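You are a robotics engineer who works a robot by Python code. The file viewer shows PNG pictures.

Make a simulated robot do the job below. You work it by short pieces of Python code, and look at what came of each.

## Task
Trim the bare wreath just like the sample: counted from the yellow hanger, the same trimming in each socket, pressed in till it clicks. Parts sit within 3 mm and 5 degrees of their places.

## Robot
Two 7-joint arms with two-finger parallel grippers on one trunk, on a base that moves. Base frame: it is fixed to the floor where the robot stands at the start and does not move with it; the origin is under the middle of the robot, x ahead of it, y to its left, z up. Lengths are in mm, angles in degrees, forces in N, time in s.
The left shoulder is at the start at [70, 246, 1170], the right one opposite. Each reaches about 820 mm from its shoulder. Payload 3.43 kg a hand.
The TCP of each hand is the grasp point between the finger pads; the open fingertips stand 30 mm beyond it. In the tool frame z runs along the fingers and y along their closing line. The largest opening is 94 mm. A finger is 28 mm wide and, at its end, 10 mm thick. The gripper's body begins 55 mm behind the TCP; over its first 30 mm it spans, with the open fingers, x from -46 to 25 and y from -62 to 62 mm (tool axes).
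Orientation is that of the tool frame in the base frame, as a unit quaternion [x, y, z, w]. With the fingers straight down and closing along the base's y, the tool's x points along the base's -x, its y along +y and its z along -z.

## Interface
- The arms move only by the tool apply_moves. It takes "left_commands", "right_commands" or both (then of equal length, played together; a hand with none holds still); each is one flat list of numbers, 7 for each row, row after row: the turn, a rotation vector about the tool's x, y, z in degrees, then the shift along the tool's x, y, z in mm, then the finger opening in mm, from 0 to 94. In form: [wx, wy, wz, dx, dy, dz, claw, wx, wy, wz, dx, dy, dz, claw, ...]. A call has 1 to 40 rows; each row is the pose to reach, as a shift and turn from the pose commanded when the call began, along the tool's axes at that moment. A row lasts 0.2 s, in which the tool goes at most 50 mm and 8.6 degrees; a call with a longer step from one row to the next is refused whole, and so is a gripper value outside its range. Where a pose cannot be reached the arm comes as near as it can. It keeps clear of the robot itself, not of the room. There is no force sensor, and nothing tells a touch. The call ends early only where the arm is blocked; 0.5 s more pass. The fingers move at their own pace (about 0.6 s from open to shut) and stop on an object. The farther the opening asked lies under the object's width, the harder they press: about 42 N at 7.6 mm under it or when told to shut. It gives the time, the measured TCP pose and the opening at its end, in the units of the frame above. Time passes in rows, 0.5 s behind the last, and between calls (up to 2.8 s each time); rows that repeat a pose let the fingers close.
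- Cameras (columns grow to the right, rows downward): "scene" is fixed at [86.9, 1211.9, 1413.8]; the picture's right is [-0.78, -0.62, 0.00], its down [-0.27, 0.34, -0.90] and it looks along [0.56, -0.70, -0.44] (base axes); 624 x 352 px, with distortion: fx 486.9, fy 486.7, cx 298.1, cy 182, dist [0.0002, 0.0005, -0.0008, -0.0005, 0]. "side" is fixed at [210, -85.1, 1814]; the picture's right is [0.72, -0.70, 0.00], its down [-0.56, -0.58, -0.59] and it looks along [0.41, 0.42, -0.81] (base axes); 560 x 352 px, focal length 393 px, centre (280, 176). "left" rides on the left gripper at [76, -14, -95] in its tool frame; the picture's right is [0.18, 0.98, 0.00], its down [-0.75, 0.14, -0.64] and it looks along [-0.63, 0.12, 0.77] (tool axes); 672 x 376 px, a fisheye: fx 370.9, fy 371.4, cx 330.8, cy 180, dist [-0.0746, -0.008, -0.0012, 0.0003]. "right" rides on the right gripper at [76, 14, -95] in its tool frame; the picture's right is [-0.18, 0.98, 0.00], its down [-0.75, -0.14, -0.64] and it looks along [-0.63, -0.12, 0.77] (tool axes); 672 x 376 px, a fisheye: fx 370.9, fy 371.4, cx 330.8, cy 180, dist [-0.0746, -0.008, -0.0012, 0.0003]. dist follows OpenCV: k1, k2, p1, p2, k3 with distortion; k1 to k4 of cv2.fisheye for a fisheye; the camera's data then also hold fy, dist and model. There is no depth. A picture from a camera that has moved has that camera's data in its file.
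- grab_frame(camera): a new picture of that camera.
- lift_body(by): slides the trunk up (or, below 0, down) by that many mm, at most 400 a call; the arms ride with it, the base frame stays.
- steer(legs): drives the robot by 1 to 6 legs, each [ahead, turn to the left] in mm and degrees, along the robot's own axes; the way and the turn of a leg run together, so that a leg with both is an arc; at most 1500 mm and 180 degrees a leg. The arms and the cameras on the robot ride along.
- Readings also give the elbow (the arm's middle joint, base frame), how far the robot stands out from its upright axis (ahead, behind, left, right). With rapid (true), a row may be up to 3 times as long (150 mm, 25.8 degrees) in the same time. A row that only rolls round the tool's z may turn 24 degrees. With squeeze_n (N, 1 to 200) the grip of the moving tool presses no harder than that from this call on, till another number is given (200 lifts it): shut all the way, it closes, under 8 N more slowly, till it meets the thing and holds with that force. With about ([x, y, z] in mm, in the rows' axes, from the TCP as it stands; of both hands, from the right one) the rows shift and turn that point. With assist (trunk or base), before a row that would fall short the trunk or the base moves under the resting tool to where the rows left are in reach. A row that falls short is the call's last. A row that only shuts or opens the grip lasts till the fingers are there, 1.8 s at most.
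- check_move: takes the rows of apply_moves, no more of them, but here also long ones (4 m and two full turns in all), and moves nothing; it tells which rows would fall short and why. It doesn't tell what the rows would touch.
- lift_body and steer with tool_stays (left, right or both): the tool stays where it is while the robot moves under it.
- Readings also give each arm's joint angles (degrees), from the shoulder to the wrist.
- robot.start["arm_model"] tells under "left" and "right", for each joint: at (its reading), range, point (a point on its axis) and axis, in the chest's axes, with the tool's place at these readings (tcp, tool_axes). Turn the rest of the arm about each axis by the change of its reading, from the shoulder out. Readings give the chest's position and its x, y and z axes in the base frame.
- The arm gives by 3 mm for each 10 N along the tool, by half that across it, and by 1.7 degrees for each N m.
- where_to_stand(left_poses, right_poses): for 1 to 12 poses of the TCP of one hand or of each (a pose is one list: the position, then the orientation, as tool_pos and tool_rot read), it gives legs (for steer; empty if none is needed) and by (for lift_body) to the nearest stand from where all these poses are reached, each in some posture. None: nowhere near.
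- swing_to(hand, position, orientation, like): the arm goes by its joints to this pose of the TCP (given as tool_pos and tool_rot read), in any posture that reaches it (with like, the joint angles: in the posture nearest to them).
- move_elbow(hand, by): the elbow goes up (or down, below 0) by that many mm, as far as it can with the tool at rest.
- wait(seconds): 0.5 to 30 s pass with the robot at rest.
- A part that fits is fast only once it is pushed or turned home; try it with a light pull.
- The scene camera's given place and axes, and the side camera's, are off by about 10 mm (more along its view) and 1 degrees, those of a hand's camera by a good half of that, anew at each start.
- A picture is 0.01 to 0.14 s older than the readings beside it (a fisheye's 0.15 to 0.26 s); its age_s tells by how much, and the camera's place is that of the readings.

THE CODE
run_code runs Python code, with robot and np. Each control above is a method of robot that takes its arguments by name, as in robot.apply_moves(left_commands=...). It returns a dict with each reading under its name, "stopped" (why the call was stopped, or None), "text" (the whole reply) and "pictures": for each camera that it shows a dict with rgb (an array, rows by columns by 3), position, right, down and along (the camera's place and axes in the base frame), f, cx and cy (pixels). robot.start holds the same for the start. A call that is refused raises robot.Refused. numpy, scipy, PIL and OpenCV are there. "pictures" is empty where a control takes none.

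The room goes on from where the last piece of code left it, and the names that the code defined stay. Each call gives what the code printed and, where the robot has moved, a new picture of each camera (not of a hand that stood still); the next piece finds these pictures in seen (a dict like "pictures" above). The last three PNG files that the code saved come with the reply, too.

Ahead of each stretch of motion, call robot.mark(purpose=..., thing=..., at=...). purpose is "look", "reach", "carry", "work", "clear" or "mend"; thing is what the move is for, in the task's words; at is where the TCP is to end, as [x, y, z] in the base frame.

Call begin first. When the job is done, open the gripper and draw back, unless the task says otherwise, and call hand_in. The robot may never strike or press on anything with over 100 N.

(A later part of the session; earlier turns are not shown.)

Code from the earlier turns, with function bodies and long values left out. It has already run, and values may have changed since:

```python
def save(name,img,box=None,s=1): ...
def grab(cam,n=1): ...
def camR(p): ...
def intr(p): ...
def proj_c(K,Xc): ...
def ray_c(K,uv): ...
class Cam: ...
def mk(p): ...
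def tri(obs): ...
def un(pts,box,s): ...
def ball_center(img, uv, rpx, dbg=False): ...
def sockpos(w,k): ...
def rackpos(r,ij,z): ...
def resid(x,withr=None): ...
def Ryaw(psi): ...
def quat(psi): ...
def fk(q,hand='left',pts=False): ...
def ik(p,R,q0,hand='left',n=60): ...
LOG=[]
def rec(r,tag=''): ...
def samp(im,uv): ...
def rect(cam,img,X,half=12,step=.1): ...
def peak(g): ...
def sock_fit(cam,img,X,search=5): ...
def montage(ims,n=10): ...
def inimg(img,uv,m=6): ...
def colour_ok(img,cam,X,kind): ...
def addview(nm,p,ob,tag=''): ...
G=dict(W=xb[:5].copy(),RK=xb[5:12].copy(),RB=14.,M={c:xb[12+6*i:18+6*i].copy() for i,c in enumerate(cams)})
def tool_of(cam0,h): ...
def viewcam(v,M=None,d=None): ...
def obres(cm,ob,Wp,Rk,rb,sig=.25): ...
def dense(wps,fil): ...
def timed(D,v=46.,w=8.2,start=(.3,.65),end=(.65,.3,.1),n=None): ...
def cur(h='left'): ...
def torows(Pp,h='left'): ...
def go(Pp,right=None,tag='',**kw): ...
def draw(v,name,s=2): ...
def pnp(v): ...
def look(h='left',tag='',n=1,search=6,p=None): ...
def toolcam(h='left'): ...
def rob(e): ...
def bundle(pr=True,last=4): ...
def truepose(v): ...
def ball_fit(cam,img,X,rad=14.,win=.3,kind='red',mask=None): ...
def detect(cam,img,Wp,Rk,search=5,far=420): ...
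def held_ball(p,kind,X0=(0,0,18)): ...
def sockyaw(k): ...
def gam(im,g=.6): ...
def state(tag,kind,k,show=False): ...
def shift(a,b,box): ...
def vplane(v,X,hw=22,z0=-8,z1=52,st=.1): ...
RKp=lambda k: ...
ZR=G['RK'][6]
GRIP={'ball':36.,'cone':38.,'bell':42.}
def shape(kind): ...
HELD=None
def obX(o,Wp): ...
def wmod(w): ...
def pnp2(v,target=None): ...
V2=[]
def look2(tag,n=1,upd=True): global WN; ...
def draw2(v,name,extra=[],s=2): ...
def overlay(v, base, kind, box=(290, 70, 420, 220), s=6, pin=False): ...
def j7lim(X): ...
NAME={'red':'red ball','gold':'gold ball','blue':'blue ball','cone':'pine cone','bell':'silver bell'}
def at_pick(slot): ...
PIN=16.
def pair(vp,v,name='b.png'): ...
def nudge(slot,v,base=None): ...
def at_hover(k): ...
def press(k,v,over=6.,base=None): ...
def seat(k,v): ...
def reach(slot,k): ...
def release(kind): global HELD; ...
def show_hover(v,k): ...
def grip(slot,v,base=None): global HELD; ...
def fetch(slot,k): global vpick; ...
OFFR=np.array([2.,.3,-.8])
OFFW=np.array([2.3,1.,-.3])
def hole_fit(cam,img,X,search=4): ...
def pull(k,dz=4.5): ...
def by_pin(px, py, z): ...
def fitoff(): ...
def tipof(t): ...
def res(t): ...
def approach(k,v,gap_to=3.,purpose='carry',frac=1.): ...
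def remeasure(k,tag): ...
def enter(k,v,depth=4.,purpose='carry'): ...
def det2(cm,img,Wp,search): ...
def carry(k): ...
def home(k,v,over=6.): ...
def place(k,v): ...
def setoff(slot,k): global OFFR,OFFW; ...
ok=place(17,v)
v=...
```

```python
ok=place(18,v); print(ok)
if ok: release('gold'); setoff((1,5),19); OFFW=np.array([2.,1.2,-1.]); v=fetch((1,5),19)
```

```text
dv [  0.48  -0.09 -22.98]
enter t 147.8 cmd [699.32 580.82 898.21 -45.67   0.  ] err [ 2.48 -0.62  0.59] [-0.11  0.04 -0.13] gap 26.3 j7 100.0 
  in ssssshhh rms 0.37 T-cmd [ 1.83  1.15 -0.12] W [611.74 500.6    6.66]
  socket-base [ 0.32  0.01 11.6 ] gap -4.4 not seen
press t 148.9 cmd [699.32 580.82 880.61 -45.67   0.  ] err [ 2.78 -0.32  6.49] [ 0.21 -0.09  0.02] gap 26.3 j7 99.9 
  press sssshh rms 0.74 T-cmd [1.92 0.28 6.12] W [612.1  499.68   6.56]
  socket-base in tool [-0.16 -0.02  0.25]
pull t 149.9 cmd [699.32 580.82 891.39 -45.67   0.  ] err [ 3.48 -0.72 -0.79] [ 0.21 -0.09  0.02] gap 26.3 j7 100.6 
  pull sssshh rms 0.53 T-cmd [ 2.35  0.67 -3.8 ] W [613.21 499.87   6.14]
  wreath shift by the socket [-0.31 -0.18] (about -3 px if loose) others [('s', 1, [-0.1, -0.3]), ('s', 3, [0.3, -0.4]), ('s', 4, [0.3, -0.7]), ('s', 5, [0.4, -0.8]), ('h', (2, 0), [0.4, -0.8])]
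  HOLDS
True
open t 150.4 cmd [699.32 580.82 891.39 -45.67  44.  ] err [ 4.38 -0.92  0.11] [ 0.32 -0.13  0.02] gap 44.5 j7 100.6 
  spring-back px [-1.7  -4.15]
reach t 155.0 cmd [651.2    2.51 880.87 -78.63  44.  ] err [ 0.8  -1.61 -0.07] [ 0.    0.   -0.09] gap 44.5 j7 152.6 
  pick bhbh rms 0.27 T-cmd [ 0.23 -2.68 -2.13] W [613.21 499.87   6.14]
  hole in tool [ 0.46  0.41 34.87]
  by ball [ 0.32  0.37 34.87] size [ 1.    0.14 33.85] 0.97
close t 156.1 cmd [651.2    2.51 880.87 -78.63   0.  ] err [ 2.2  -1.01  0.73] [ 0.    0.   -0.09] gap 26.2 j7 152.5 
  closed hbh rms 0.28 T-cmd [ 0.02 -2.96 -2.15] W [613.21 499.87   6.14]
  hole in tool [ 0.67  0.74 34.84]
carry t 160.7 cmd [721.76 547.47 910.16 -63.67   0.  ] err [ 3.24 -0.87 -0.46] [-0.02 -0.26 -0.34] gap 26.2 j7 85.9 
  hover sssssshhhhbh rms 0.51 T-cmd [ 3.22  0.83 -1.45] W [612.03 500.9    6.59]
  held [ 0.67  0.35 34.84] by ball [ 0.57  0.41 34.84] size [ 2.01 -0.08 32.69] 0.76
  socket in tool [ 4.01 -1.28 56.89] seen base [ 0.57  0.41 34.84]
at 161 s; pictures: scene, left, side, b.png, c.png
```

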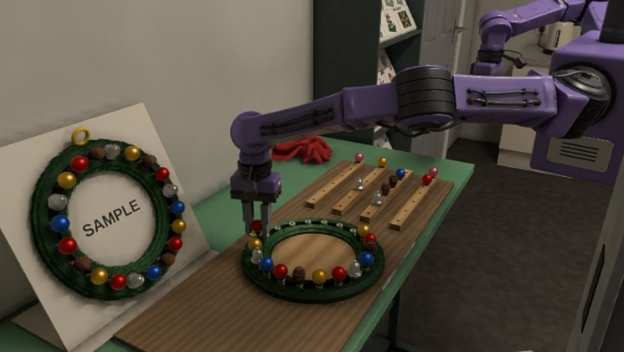

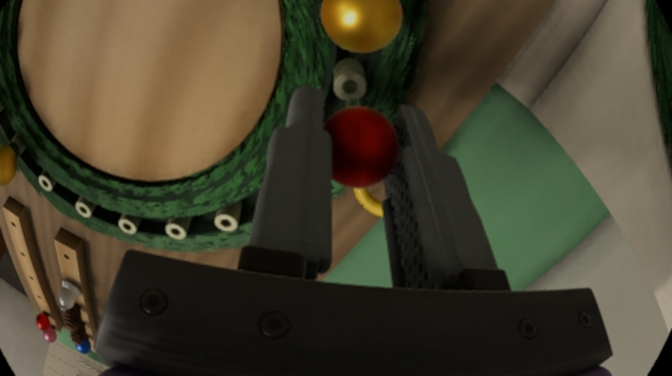

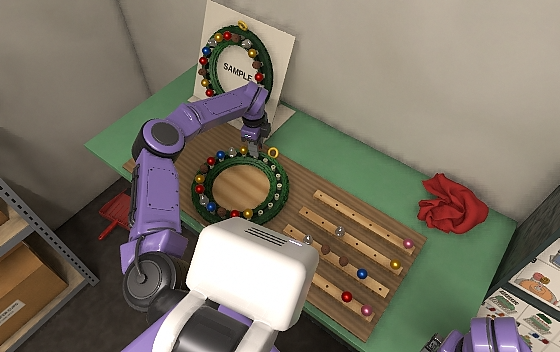

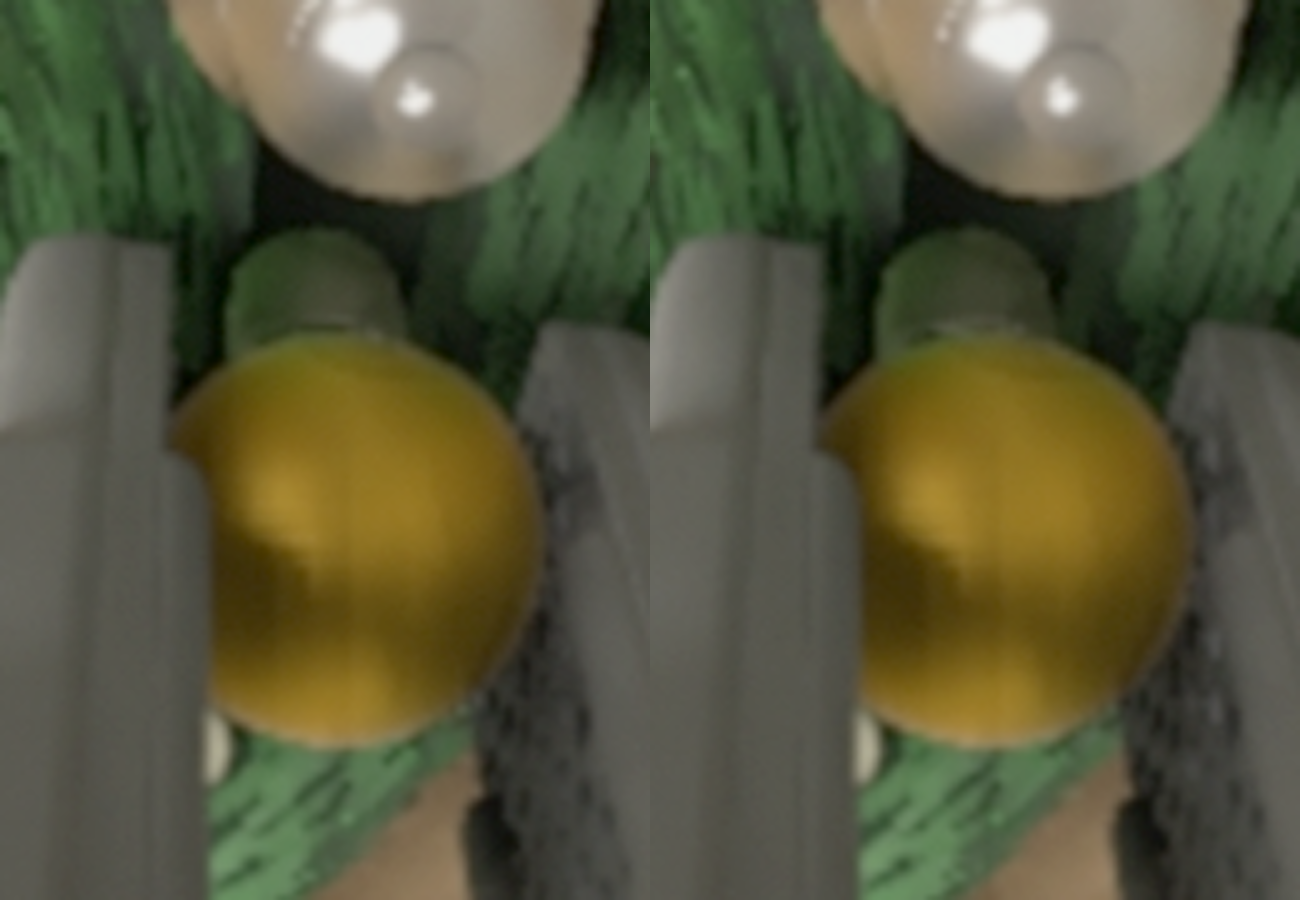

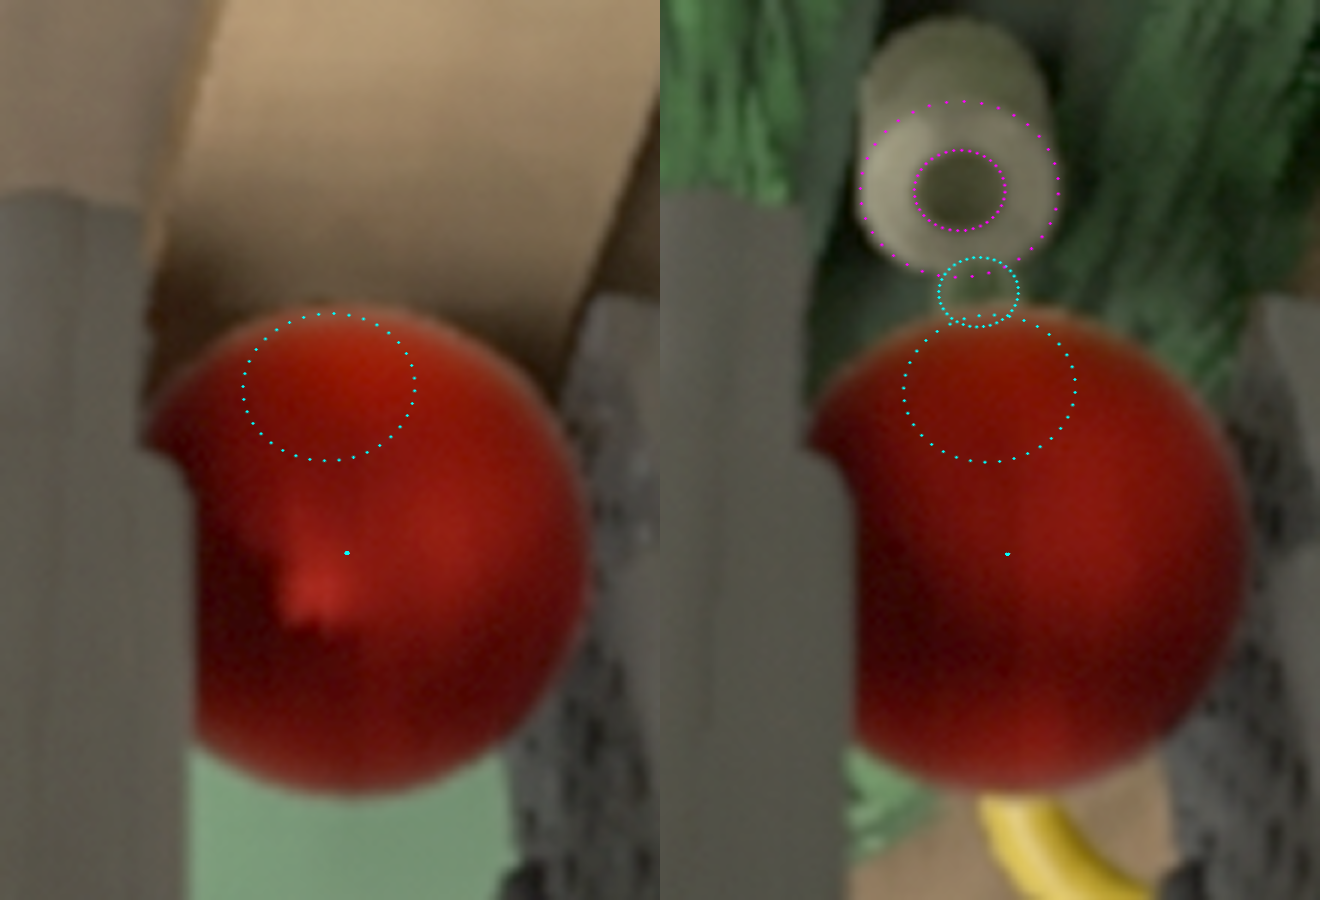

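```python
_look2=look2
def look2(tag,n=1,upd=True): return _look2(tag,n,upd and tag not in ('press','pull'))
ok=place(19,v); print(ok)
if ok: GRIP['cone']=39.5; release('red'); setoff((1,2),0); OFFW=np.array([2.8,.8,-1.]); v=fetch((1,2),0)
```

```text
dv [ -2.96   2.34 -22.05]
near t 161.3 cmd [718.79 549.82 907.11 -63.67   0.  ] err [ 3.31 -0.12 -0.31] [-0.02 -0.26 -0.34] gap 26.2 j7 85.9 
  near sssssshhhhbhp rms 0.51 T-cmd [ 3.09  1.02 -0.75] W [611.7  501.28   6.74]
  socket-base [ 0.75 -0.11 19.69] gap 3.7 seen
  dv [ -0.37   0.56 -19.7 ]
enter t 162.1 cmd [718.43 550.38 898.42 -63.67   0.  ] err [ 4.07 -1.08  1.98] [ 0.07 -0.32 -0.34] gap 26.2 j7 86.3 
  in ssssshhhhbhp rms 0.57 T-cmd [2.81 0.46 1.95] W [612.69 500.58   6.45]
  socket-base [-1.26  0.94 13.71] gap -2.3 not seen
NOT IN?
False
at 162 s; pictures: scene, left, side, c.png
```

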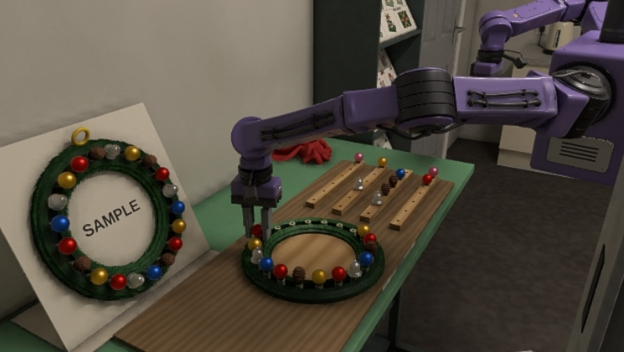

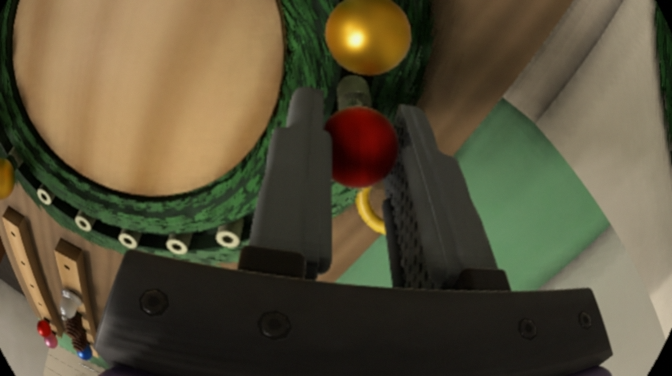

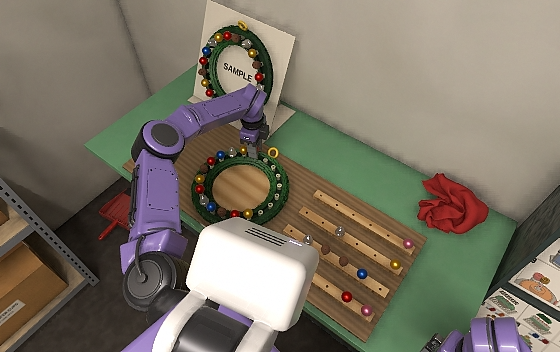

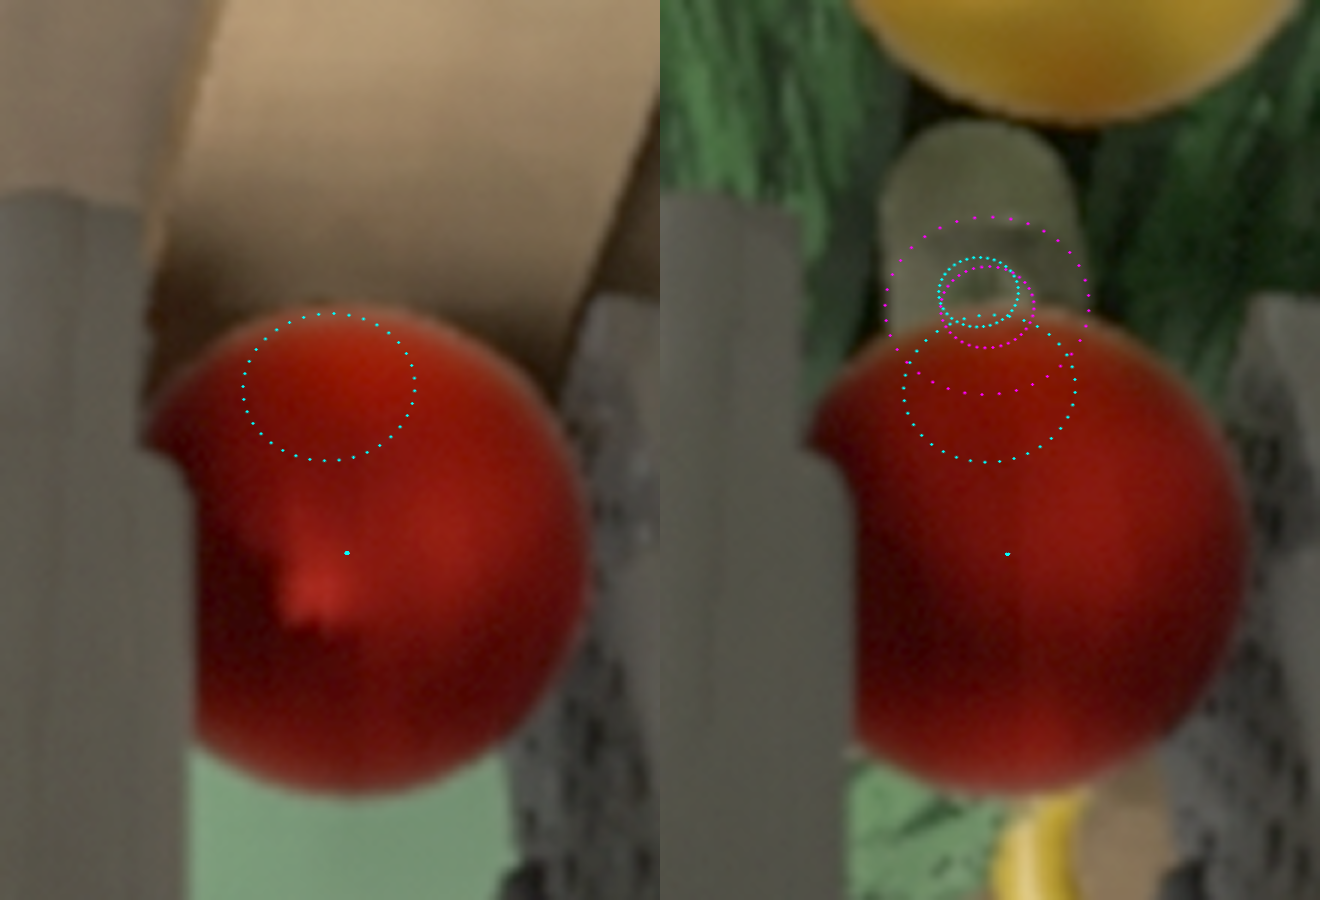

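```python
c=cur(); a=c.copy(); a[2]+=4; b=a.copy(); b[2]+=3; b[:3]+=Ryaw(c[3])@np.array([-.6,.45,0])
robot.mark(purpose='mend',thing='red ball',at=b[:3].tolist()); go([a,b],tag='raise'); v=remeasure(19,'near'); print(held_ball(dict(rgb=v['img']),'red')); show_hover(v,19)
p=grab('left',6); save('a.png',gam(p['rgb'],.55),(330,75,380,120),20)
```

```text
raise t 162.9 cmd [719.1  550.04 905.42 -63.67   0.  ] err [ 2.1  -0.54 -0.82] [-0.02 -0.26 -0.34] gap 26.2 j7 86.0 
  near ssssshhhhbhp rms 0.51 T-cmd [ 1.13  1.75 -4.23] W [611.1  501.08   6.82]
  socket-base [-0.67  0.3  14.53] gap -1.5 not seen
(array([357.34, 147.07]), np.float64(0.10831780713207803), np.float64(0.7361111111111112), array([ 1.91, -0.08, 14.32]))
at 163 s; pictures: scene, left, side, c.png, a.png
```

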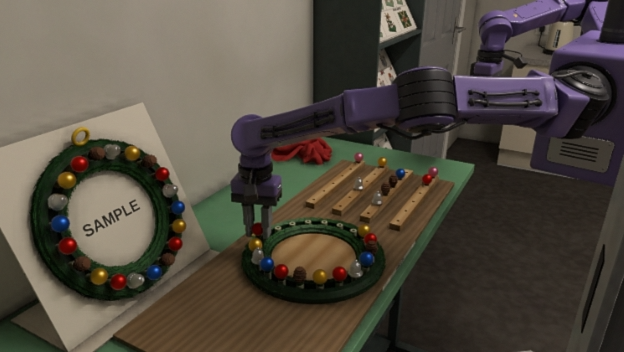

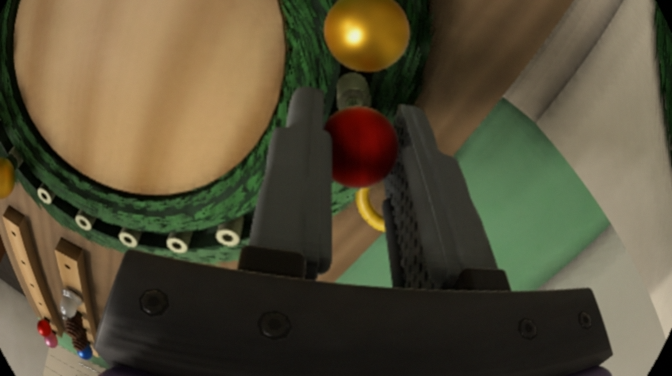

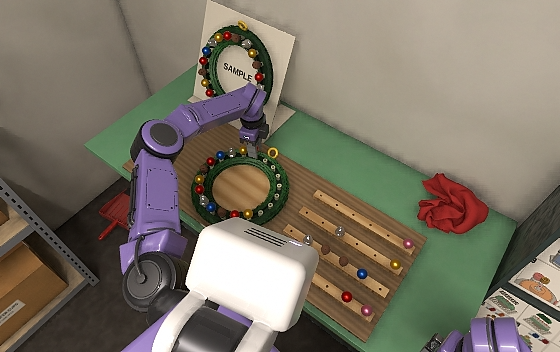

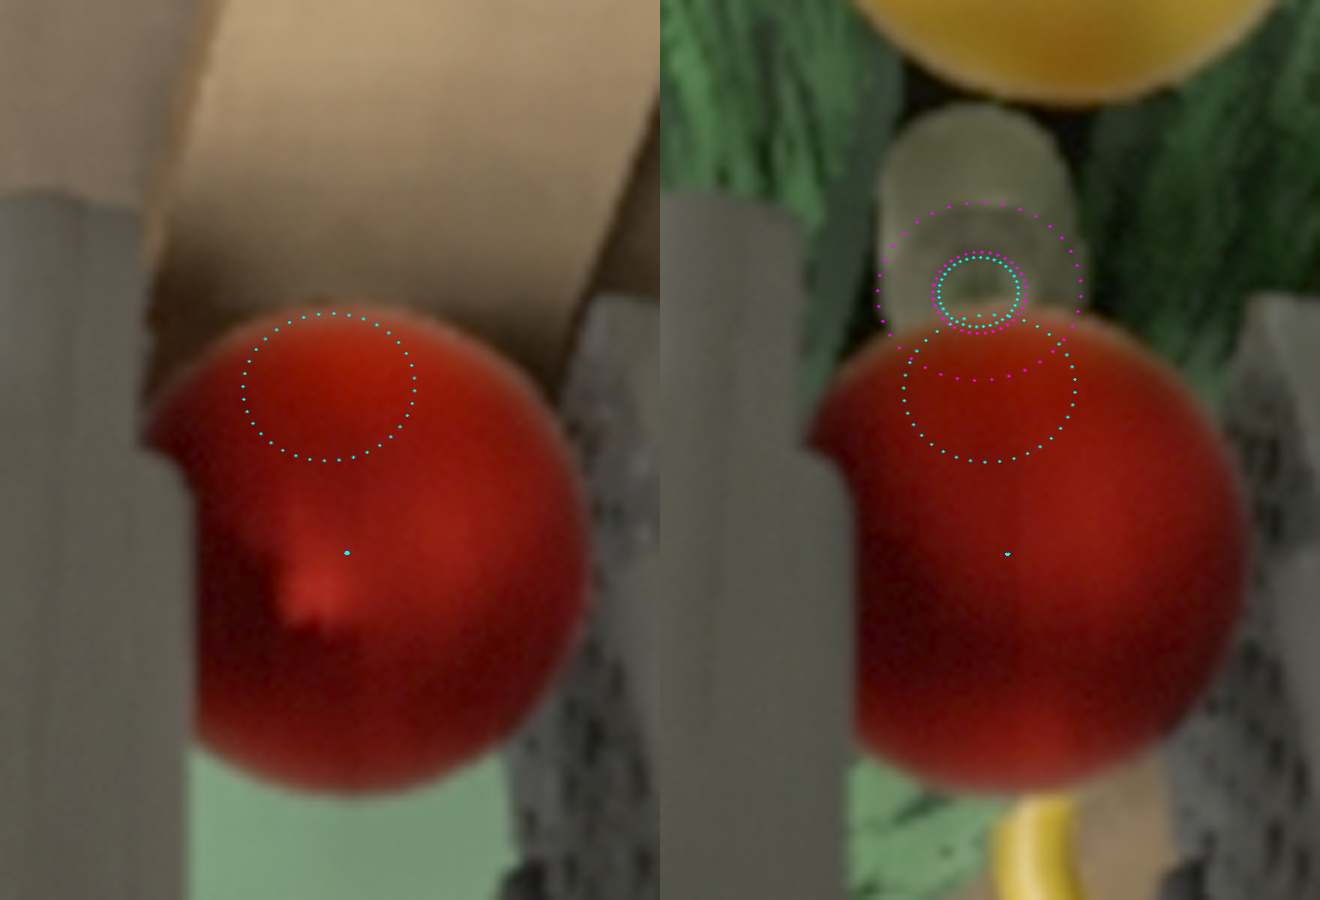

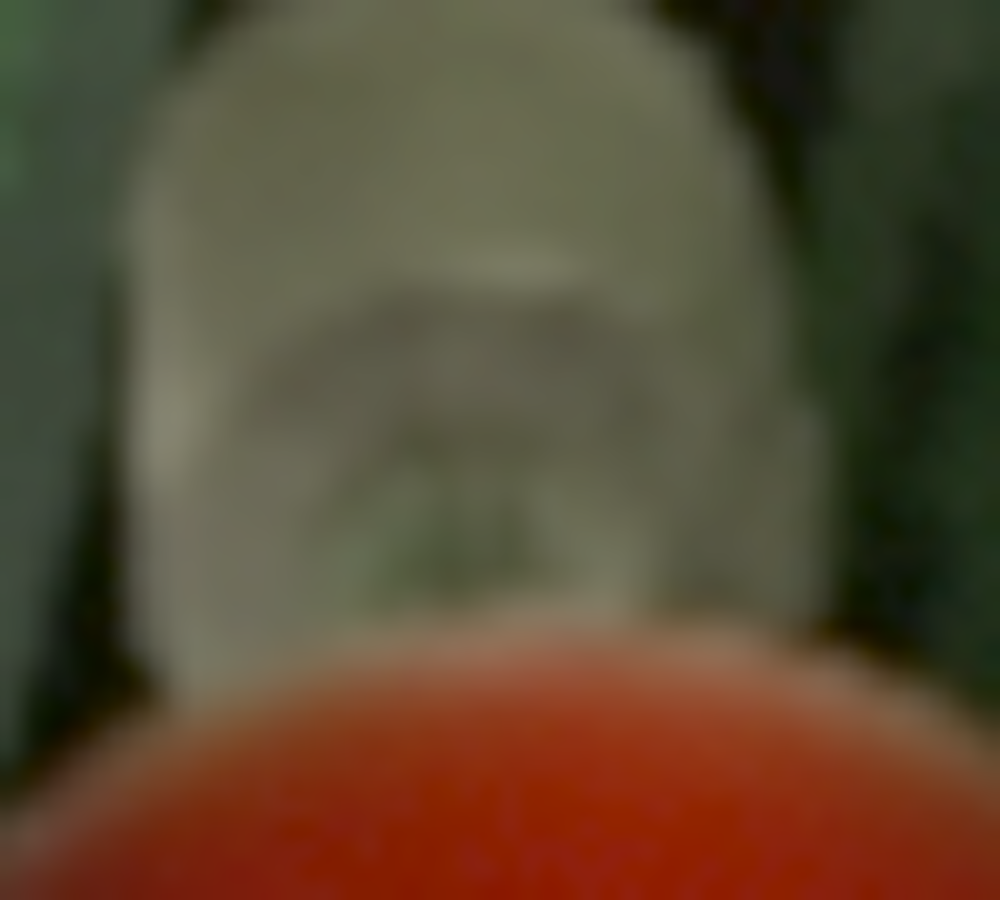

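```python
vi={}
for x in V2: vi[tuple(np.round(x['cmd'],3))]=x
for L in LOG[-62:]:
    key=tuple(np.round(L['cmd'],3)); x=vi.get(key); f_=np.array(L['chest axes']).T@fk(L['left_joint angles'])[0]+L['chest position']
    print(f"{L['tag']:7s} z {L['cmd'][2]:6.1f} read {L['left_tool_pos'][2]-L['cmd'][2]:5.1f} fk {f_[2]-L['cmd'][2]:5.1f} chest {L['chest position'][2]:7.1f}", '' if x is None else f"pic {tool_of(x['c0'],'left')[0][2]-L['cmd'][2]:5.1f} vis {x['T'][2]-L['cmd'][2]:5.1f} n={len(x['ob'])}", L['left_joint angles'])
a,b=V2[-2],V2[-1]
for nm,box in [('rack',(5,205,90,290)),('far sockets',(100,220,245,260)),('sample',(480,10,660,200)),('socket',(330,70,378,100)),('gold',(318,2,420,78))]: print(nm,shift(a['img'],b['img'],box))
```

```text
pull    z  899.4 read  -2.2 fk  -0.8 chest  1170.5 pic  -1.9 vis  -3.1 n=5 [129.5, 121.5, 49.8, 117.7, 31.7, 116.1, 44.1]
open    z  899.4 read   1.1 fk   0.3 chest  1170.6  [129.6, 121.3, 49.8, 117.5, 31.8, 116.2, 44.1]
reach   z  881.5 read   0.5 fk   0.9 chest  1167.7 pic  -0.6 vis   0.7 n=4 [110.1, 42.8, 48.1, 97.0, 82.8, 72.3, 96.7]
close   z  881.5 read  -0.1 fk   1.3 chest  1167.7  [110.2, 42.8, 48.1, 97.3, 82.7, 72.3, 97.0]
carry   z  913.9 read  -0.1 fk  -0.4 chest  1167.7 pic  -1.0 vis  -0.1 n=10 [132.6, 118.1, 51.0, 110.1, 32.3, 118.7, 19.9]
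press   z  883.1 read   6.3 fk   7.2 chest  1168.7 pic   6.1 vis   5.6 n=6 [134.1, 119.3, 46.6, 108.9, 32.3, 114.2, 21.5]
pull    z  892.4 read  -3.0 fk  -2.5 chest  1167.1 pic  -3.7 vis  -4.4 n=6 [133.6, 119.4, 47.4, 109.4, 32.2, 114.8, 21.4]
open    z  892.4 read  -0.4 fk   0.1 chest  1168.6  [133.4, 119.4, 47.6, 109.5, 32.2, 115.0, 21.3]
reach   z  881.5 read  -0.4 fk   1.2 chest  1168.4 pic   1.2 vis   0.8 n=3 [99.9, 16.9, 54.0, 64.4, 92.8, 77.4, 70.5]
nudge   z  879.1 read   0.0 fk   0.3 chest  1168.4 pic  -0.9 vis  -1.9 n=3 [99.9, 17.5, 53.8, 65.5, 92.5, 76.8, 71.2]
close   z  879.1 read  -0.1 fk   1.2 chest  1168.4  [99.9, 17.4, 53.9, 65.3, 92.6, 76.9, 71.1]
carry   z  909.0 read  -0.4 fk   0.6 chest  1168.8 pic  -0.6 vis   0.6 n=8 [138.7, 113.5, 45.1, 100.4, 34.7, 115.8, -0.7]
press   z  878.0 read   9.1 fk   9.9 chest  1169.5 pic   7.5 vis   7.4 n=7 [140.4, 114.2, 40.6, 99.2, 35.3, 111.2, 1.3]
pull    z  888.8 read  -1.3 fk  -2.0 chest  1167.6 pic  -2.0 vis  -3.2 n=7 [139.7, 114.3, 41.6, 99.5, 35.2, 111.9, 0.9]
open    z  888.8 read   0.0 fk  -0.3 chest  1167.8  [139.8, 114.1, 41.6, 99.4, 35.3, 112.0, 0.9]
reach   z  882.7 read  -1.3 fk  -0.2 chest  1171.9 pic  -1.6 vis  -0.6 n=3 [120.1, 54.9, 38.7, 131.2, 66.5, 70.4, 95.0]
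close   z  882.7 read  -1.6 fk   0.3 chest  1171.9 pic  -1.9 vis  -1.6 n=1 [120.1, 54.9, 38.8, 131.2, 66.5, 70.3, 95.0]
carry   z  912.6 read  -0.5 fk   0.8 chest  1171.4 pic   0.6 vis   1.7 n=9 [141.0, 104.7, 38.9, 91.2, 43.8, 108.3, -16.2]
press   z  880.4 read  10.0 fk   9.9 chest  1171.8 pic   9.2 vis   7.5 n=7 [142.8, 104.5, 33.3, 89.8, 46.2, 102.4, -13.4]
pull    z  892.4 read  -2.4 fk  -3.0 chest  1169.5 pic  -2.4 vis  -4.2 n=7 [142.1, 104.8, 34.7, 90.3, 45.6, 103.7, -13.9]
open    z  892.4 read  -0.8 fk  -1.2 chest  1169.6  [141.9, 104.7, 35.0, 90.4, 45.5, 103.9, -14.5]
reach   z  880.7 read   0.7 fk  -0.8 chest  1169.6 pic  -0.2 vis  -0.1 n=4 [101.1, 16.9, 57.9, 80.8, 85.3, 75.5, 80.5]
close   z  880.7 read   0.2 fk  -1.0 chest  1170.3 pic  -1.5 vis  -2.4 n=3 [101.1, 17.4, 57.8, 81.2, 85.2, 75.3, 81.0]
carry   z  909.5 read  -0.3 fk  -0.7 chest  1170.3 pic  -0.4 vis  -1.1 n=8 [143.7, 89.6, 24.3, 80.3, 64.5, 93.4, -29.2]
press   z  881.4 read  15.0 fk  15.7 chest  1172.0 pic  13.4 vis  14.2 n=6 [140.7, 87.0, 22.3, 79.8, 70.3, 86.6, -26.3]
lift    z  906.5 read   0.5 fk   0.8 chest  1171.2 pic  -0.8 vis  -2.3 n=6 [144.2, 90.5, 24.2, 81.2, 63.4, 93.6, -28.7]
near    z  902.2 read  -0.4 fk   1.1 chest  1171.2 pic   0.5 vis  -0.0 n=8 [142.9, 88.4, 23.0, 80.5, 66.8, 90.9, -27.6]
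enter   z  891.8 read  -0.7 fk   0.3 chest  1171.5 pic  -1.4 vis  -2.0 n=4 [140.6, 86.8, 22.1, 79.9, 70.2, 87.2, -26.2]
ease    z  891.8 read  -0.9 fk   0.5 chest  1171.5 pic  -1.6 vis  -2.2 n=5 [140.5, 86.7, 22.1, 79.8, 70.4, 87.0, -26.8]
regrip  z  891.8 read  -1.0 fk   0.4 chest  1171.6 pic  -0.9 vis  -2.2 n=5 [140.9, 87.3, 22.1, 79.5, 69.9, 87.4, -27.1]
press   z  884.0 read   6.8 fk   5.8 chest  1170.7 pic   7.1 vis   3.7 n=1 [139.7, 86.3, 21.9, 78.9, 71.8, 85.8, -26.8]
pull    z  892.2 read   0.2 fk  -0.6 chest  1170.4 pic  -0.2 vis  -0.4 n=1 [141.4, 87.8, 22.2, 79.8, 69.1, 88.2, -27.2]
open    z  892.2 read   0.1 fk  -0.1 chest  1170.4  [141.1, 87.3, 22.1, 79.6, 69.8, 87.7, -27.0]
reach   z  880.9 read  -0.6 fk  -1.0 chest  1170.4 pic  -1.7 vis  -0.7 n=3 [104.3, 25.8, 54.3, 88.4, 85.1, 73.0, 79.2]
close   z  880.9 read  -2.1 fk  -1.0 chest  1170.4 pic  -1.2 vis  -2.9 n=3 [104.3, 25.9, 54.3, 88.5, 85.1, 72.9, 79.2]
carry   z  909.4 read  -1.0 fk  -1.2 chest  1170.4 pic  -1.7 vis  -1.6 n=5 [129.2, 76.3, 27.8, 72.1, 82.3, 83.9, -45.7]
near    z  906.5 read   0.7 fk   0.0 chest  1170.4 pic   0.4 vis  -0.9 n=5 [128.7, 76.1, 27.9, 71.9, 82.7, 83.4, -45.7]
enter   z  897.8 read  -0.0 fk   0.1 chest  1170.4 pic   0.2 vis   0.2 n=3 [126.3, 75.3, 28.4, 70.9, 84.5, 81.5, -45.6]
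press   z  879.7 read   8.2 fk   8.4 chest  1170.8 pic   6.2 vis   6.2 n=3 [123.2, 74.4, 29.1, 69.9, 86.7, 78.8, -45.1]
pull    z  890.7 read  -0.9 fk  -1.3 chest  1170.9 pic  -2.9 vis  -3.8 n=4 [124.6, 75.1, 28.7, 70.7, 85.5, 79.6, -44.9]
open    z  890.7 read  -0.3 fk   0.3 chest  1171.1  [124.6, 75.0, 28.8, 70.6, 85.6, 79.7, -45.0]
reach   z  886.9 read  -0.2 fk  -0.4 chest  1171.0 pic  -0.6 vis  -0.5 n=7 [104.4, 33.8, 50.4, 75.9, 90.5, 75.0, 83.2]
close   z  886.9 read   2.7 fk   2.8 chest  1171.3 pic   2.6 vis   0.3 n=5 [104.6, 33.7, 50.5, 75.8, 90.5, 75.2, 83.1]
carry   z  918.8 read   0.0 fk   0.5 chest  1171.2 pic  -1.1 vis  -1.3 n=11 [118.5, 69.1, 36.9, 65.3, 86.4, 84.2, 116.1]
near    z  915.4 read   0.9 fk   1.8 chest  1171.4 pic  -0.6 vis   0.1 n=11 [117.6, 68.6, 37.2, 64.6, 87.2, 83.7, 116.0]
enter   z  906.0 read   0.1 fk   1.7 chest  1171.4 pic   0.7 vis   1.0 n=10 [116.0, 68.4, 37.5, 64.4, 88.0, 82.1, 116.5]
press   z  888.1 read   9.7 fk   9.2 chest  1171.5 pic   8.1 vis   7.2 n=10 [113.0, 67.4, 38.2, 62.7, 90.0, 80.2, 116.4]
pull    z  900.1 read  -1.0 fk  -0.3 chest  1171.1 pic  -2.8 vis  -4.1 n=8 [114.4, 68.0, 37.9, 63.8, 88.9, 80.7, 116.9]
open    z  900.1 read   1.1 fk   1.1 chest  1171.3  [114.4, 67.8, 37.8, 63.4, 89.1, 81.5, 116.3]
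reach   z  880.9 read   0.5 fk   0.1 chest  1171.2 pic  -1.8 vis  -2.2 n=3 [95.7, 8.4, 57.6, 55.3, 91.1, 80.7, 152.2]
close   z  880.9 read  -0.6 fk  -0.2 chest  1171.2 pic  -1.8 vis  -2.3 n=3 [95.6, 8.4, 57.6, 55.0, 91.1, 80.8, 151.7]
carry   z  910.2 read  -0.9 fk   0.8 chest  1173.5 pic   0.3 vis  -0.7 n=10 [111.2, 62.7, 40.7, 60.5, 91.0, 82.4, 99.9]
enter   z  898.2 read   0.6 fk   1.8 chest  1173.5 pic  -0.7 vis  -0.1 n=8 [109.1, 62.1, 41.2, 59.6, 92.1, 80.8, 100.0]
press   z  880.6 read   6.5 fk   9.2 chest  1174.0 pic   7.3 vis   6.0 n=6 [106.4, 61.3, 42.0, 58.0, 93.7, 79.1, 99.9]
pull    z  891.4 read  -0.8 fk   0.0 chest  1172.9 pic  -2.7 vis  -3.8 n=6 [107.8, 62.0, 41.6, 59.4, 92.7, 79.3, 100.6]
open    z  891.4 read   0.1 fk   2.0 chest  1173.1  [108.1, 62.1, 41.5, 59.5, 92.5, 79.4, 100.6]
reach   z  880.9 read  -0.1 fk  -1.1 chest  1170.0 pic  -0.7 vis  -2.1 n=4 [102.9, 11.0, 58.8, 89.8, 84.0, 73.3, 152.6]
close   z  880.9 read   0.7 fk  -0.5 chest  1170.0 pic   0.2 vis  -2.2 n=3 [102.9, 11.1, 58.9, 89.8, 84.0, 73.4, 152.5]
carry   z  910.2 read  -0.5 fk  -0.9 chest  1170.0 pic  -1.1 vis  -1.5 n=12 [109.5, 58.7, 42.6, 60.8, 91.6, 81.9, 85.9]
near    z  907.1 read  -0.3 fk   1.1 chest  1171.3 pic  -0.8 vis  -0.8 n=13 [109.6, 59.4, 42.4, 61.2, 91.4, 81.5, 85.9]
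enter   z  898.4 read   2.0 fk   1.9 chest  1170.4 pic   2.0 vis   2.0 n=12 [108.4, 59.2, 42.8, 61.0, 91.9, 80.3, 86.3]
raise   z  905.4 read  -0.8 fk  -0.9 chest  1170.3 pic  -0.9 vis  -4.2 n=12 [109.2, 59.4, 42.5, 61.2, 91.6, 81.2, 86.0]
rack [ 0.34 -0.75]
far sockets [ 0.1  -1.35]
sample [ 0.04 -0.45]
socket [-0.98 -2.79]
gold [-1.43 -3.05]
at 163 s; pictures: none, as the robot has not moved
```

```python
c=cur(); a=c.copy(); a[:3]+=Ryaw(c[3])@np.array([-.55,.25,0]); rows=[a-[0,0,z,0,0] for z in (1,5,8,11)]
robot.mark(purpose='mend',thing='red ball',at=rows[-1][:3].tolist()); go(rows,tag='enter'); v=remeasure(19,'in'); show_hover(v,19)
```

```text
enter t 164.1 cmd [719.57 549.66 894.42 -63.67   0.  ] err [ 3.03 -1.56  0.18] [-0.02 -0.26 -0.34] gap 26.2 j7 86.2 
  in ssssshhbhp rms 0.44 T-cmd [1.85 0.65 0.08] W [611.27 500.56   6.83]
  socket-base [ 0.67 -0.11  7.83] gap -8.2 not seen
at 164 s; pictures: scene, left, side, c.png
```

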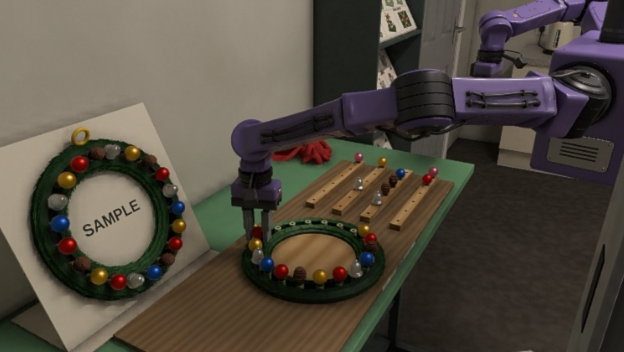

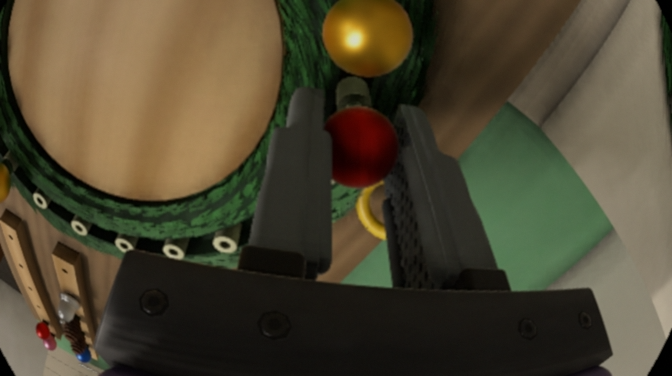

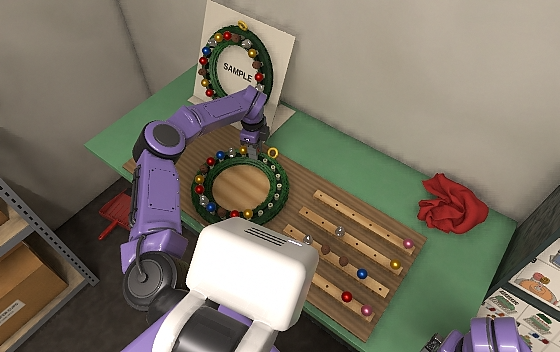

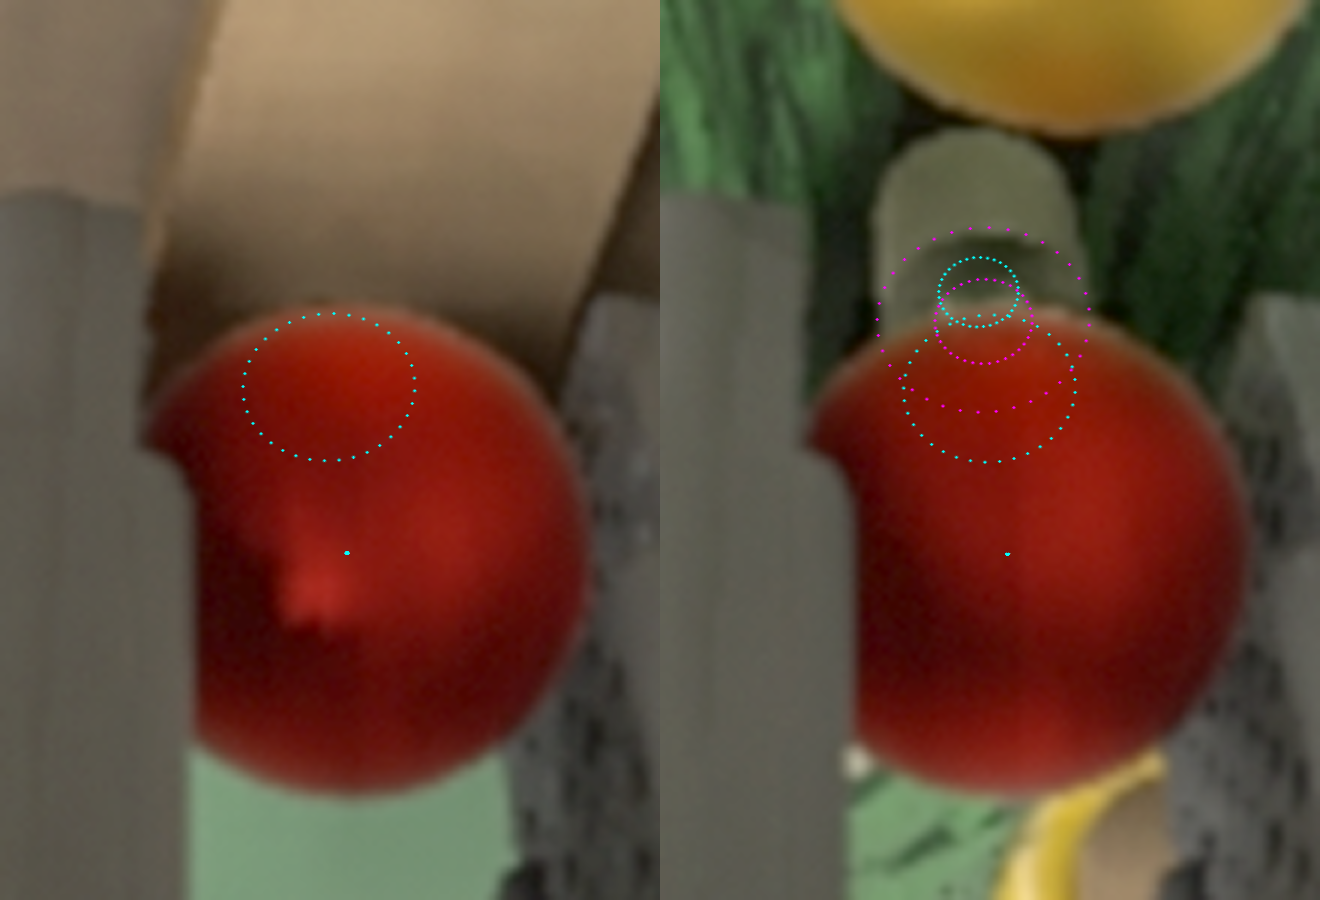

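```python
_pull=pull
def pull(k,dz=4.8): return _pull(k,6.3)
ok=home(19,v); print(ok)
a,b=V2[-2],V2[-1]
for nm,box in [('rack',(5,215,90,300)),('far sockets',(100,235,245,270)),('sample',(480,10,660,200))]: print(nm,shift(a['img'],b['img'],box))
```

```text
press t 164.9 cmd [719.57 549.66 880.59 -63.67   0.  ] err [2.83 0.04 7.41] [ 0.13 -0.22 -0.19] gap 26.2 j7 86.0 
  press ssshhbhp rms 0.43 T-cmd [1.31 0.42 5.48] W [610.81 500.09   6.89]
  socket-base in tool [ 0.47 -0.27 -0.6 ]
pull t 165.9 cmd [719.57 549.66 892.73 -63.67   0.  ] err [ 3.33 -1.46 -2.13] [ 0.21 -0.53 -0.34] gap 26.2 j7 86.6 
  pull ssshhbhp rms 0.78 T-cmd [ 2.78  0.45 -5.2 ] W [612.76 499.55   6.5 ]
  wreath shift by the socket [-0.51  0.15] (about -3 px if loose) others [('s', 2, [0.0, -0.4]), ('s', 5, [0.4, -1.0]), ('s', 6, [0.7, -1.0]), ('h', (0, 1), [-0.0, -1.3]), ('h', (0, 2), [0.2, -1.2])]
  HOLDS
True
rack [ 0.19 -1.21]
far sockets [ 0.19 -0.55]
sample [-2.21 -2.25]
at 166 s; pictures: scene, left, side, b.png
```

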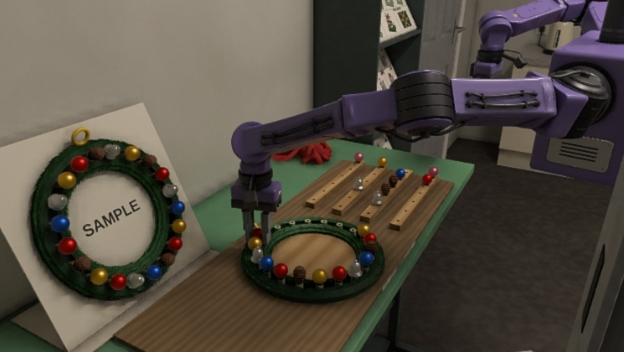

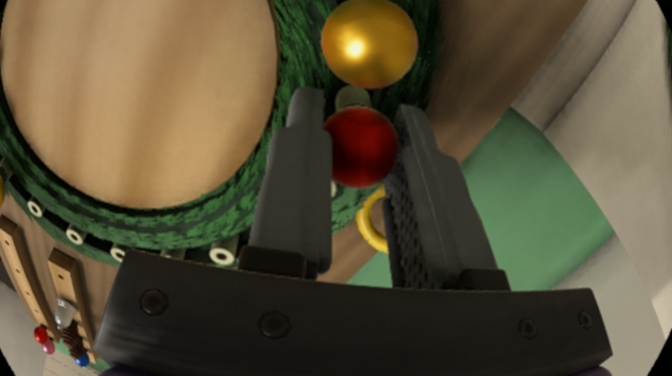

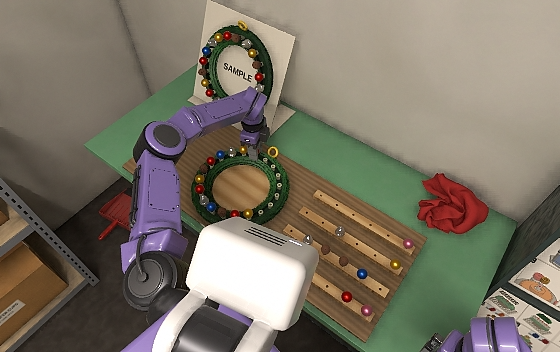

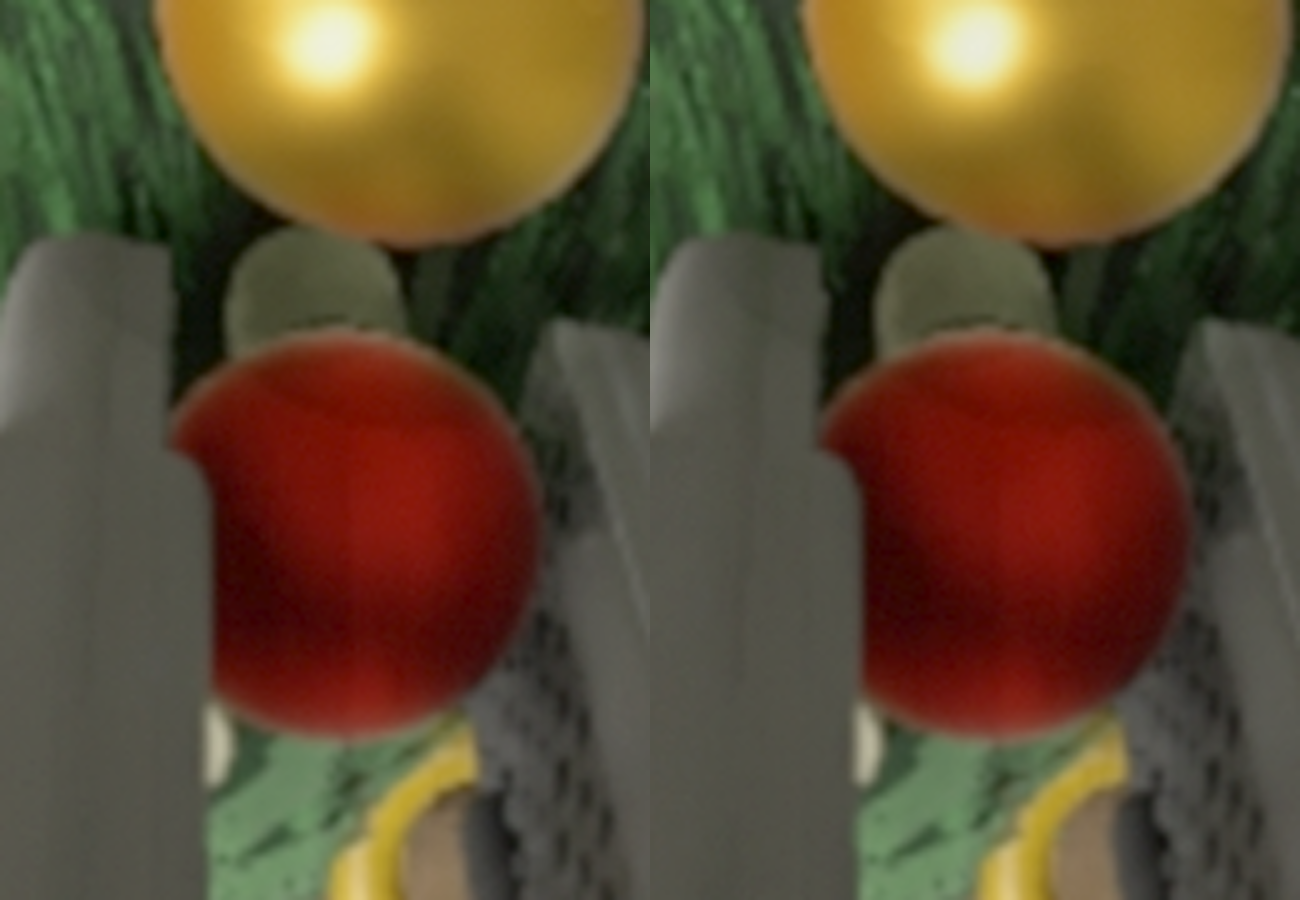

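```python
def enter(k,v,depth=4.,purpose='carry'):
    dv=v['Rt']@(v['st']-HELD['base']); c=cur(); gap=-dv[2]-PIN; lat=dv[:2]*(np.hypot(*dv[:2])>.35)*(.5 if v['tag']=='near' else .85)
    zs=[c[2]-gap*.5,c[2]-gap-depth*.3,c[2]-gap-depth]
    robot.mark(purpose=purpose,thing=NAME[HELD['kind']],at=[*(c[:2]+lat).tolist(),float(zs[-1])]); print('  dv',dv)
    go([[*(c[:2]+lat),z,c[3],0] for z in zs],tag='enter'); return remeasure(k,'in')
def pull(k,dz=4.8): return _pull(k,5.8)
GRIP['cone']=39.5; release('red'); setoff((1,2),0); OFFW=np.array([2.6,.8,-1.]); v=fetch((1,2),0)
```

```text
open t 166.4 cmd [719.57 549.66 892.73 -63.67  44.  ] err [ 4.73 -0.56  0.27] [-0.22 -0.13 -0.34] gap 44.1 j7 85.8 
  spring-back px [-2.2  -4.47]
reach t 170.0 cmd [626.36 169.08 884.37 -72.67  44.  ] err [ 2.04 -0.08  1.03] [ 0.09 -0.07 -0.18] gap 44.1 j7 151.1 
  pick hhhhh rms 0.18 T-cmd [ 0.43 -0.12  0.75] W [611.27 500.56   6.83]
  hole in tool [-1.12  0.37 41.25]
close t 171.2 cmd [626.36 169.08 884.37 -72.67   0.  ] err [ 2.24 -0.28  0.63] [ 0.09 -0.07 -0.18] gap 23.2 j7 151.1 
  closed hhhhhh rms 0.14 T-cmd [ 0.09 -0.51 -2.05] W [611.27 500.56   6.83]
  hole in tool [-0.84  0.82 38.45]
carry t 175.0 cmd [728.51 514.95 913.77 -81.67   0.  ] err [ 2.59 -0.85  0.03] [ 0.24  0.1  -0.22] gap 23.2 j7 73.4 
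  hover ssssshhpp rms 0.25 T-cmd [ 1.98  0.94 -0.87] W [611.94 501.13   6.88]
  socket in tool [-0.7   1.77 61.07] seen base [-0.84  0.35 38.45]
at 175 s; pictures: scene, left, side, c.png
```

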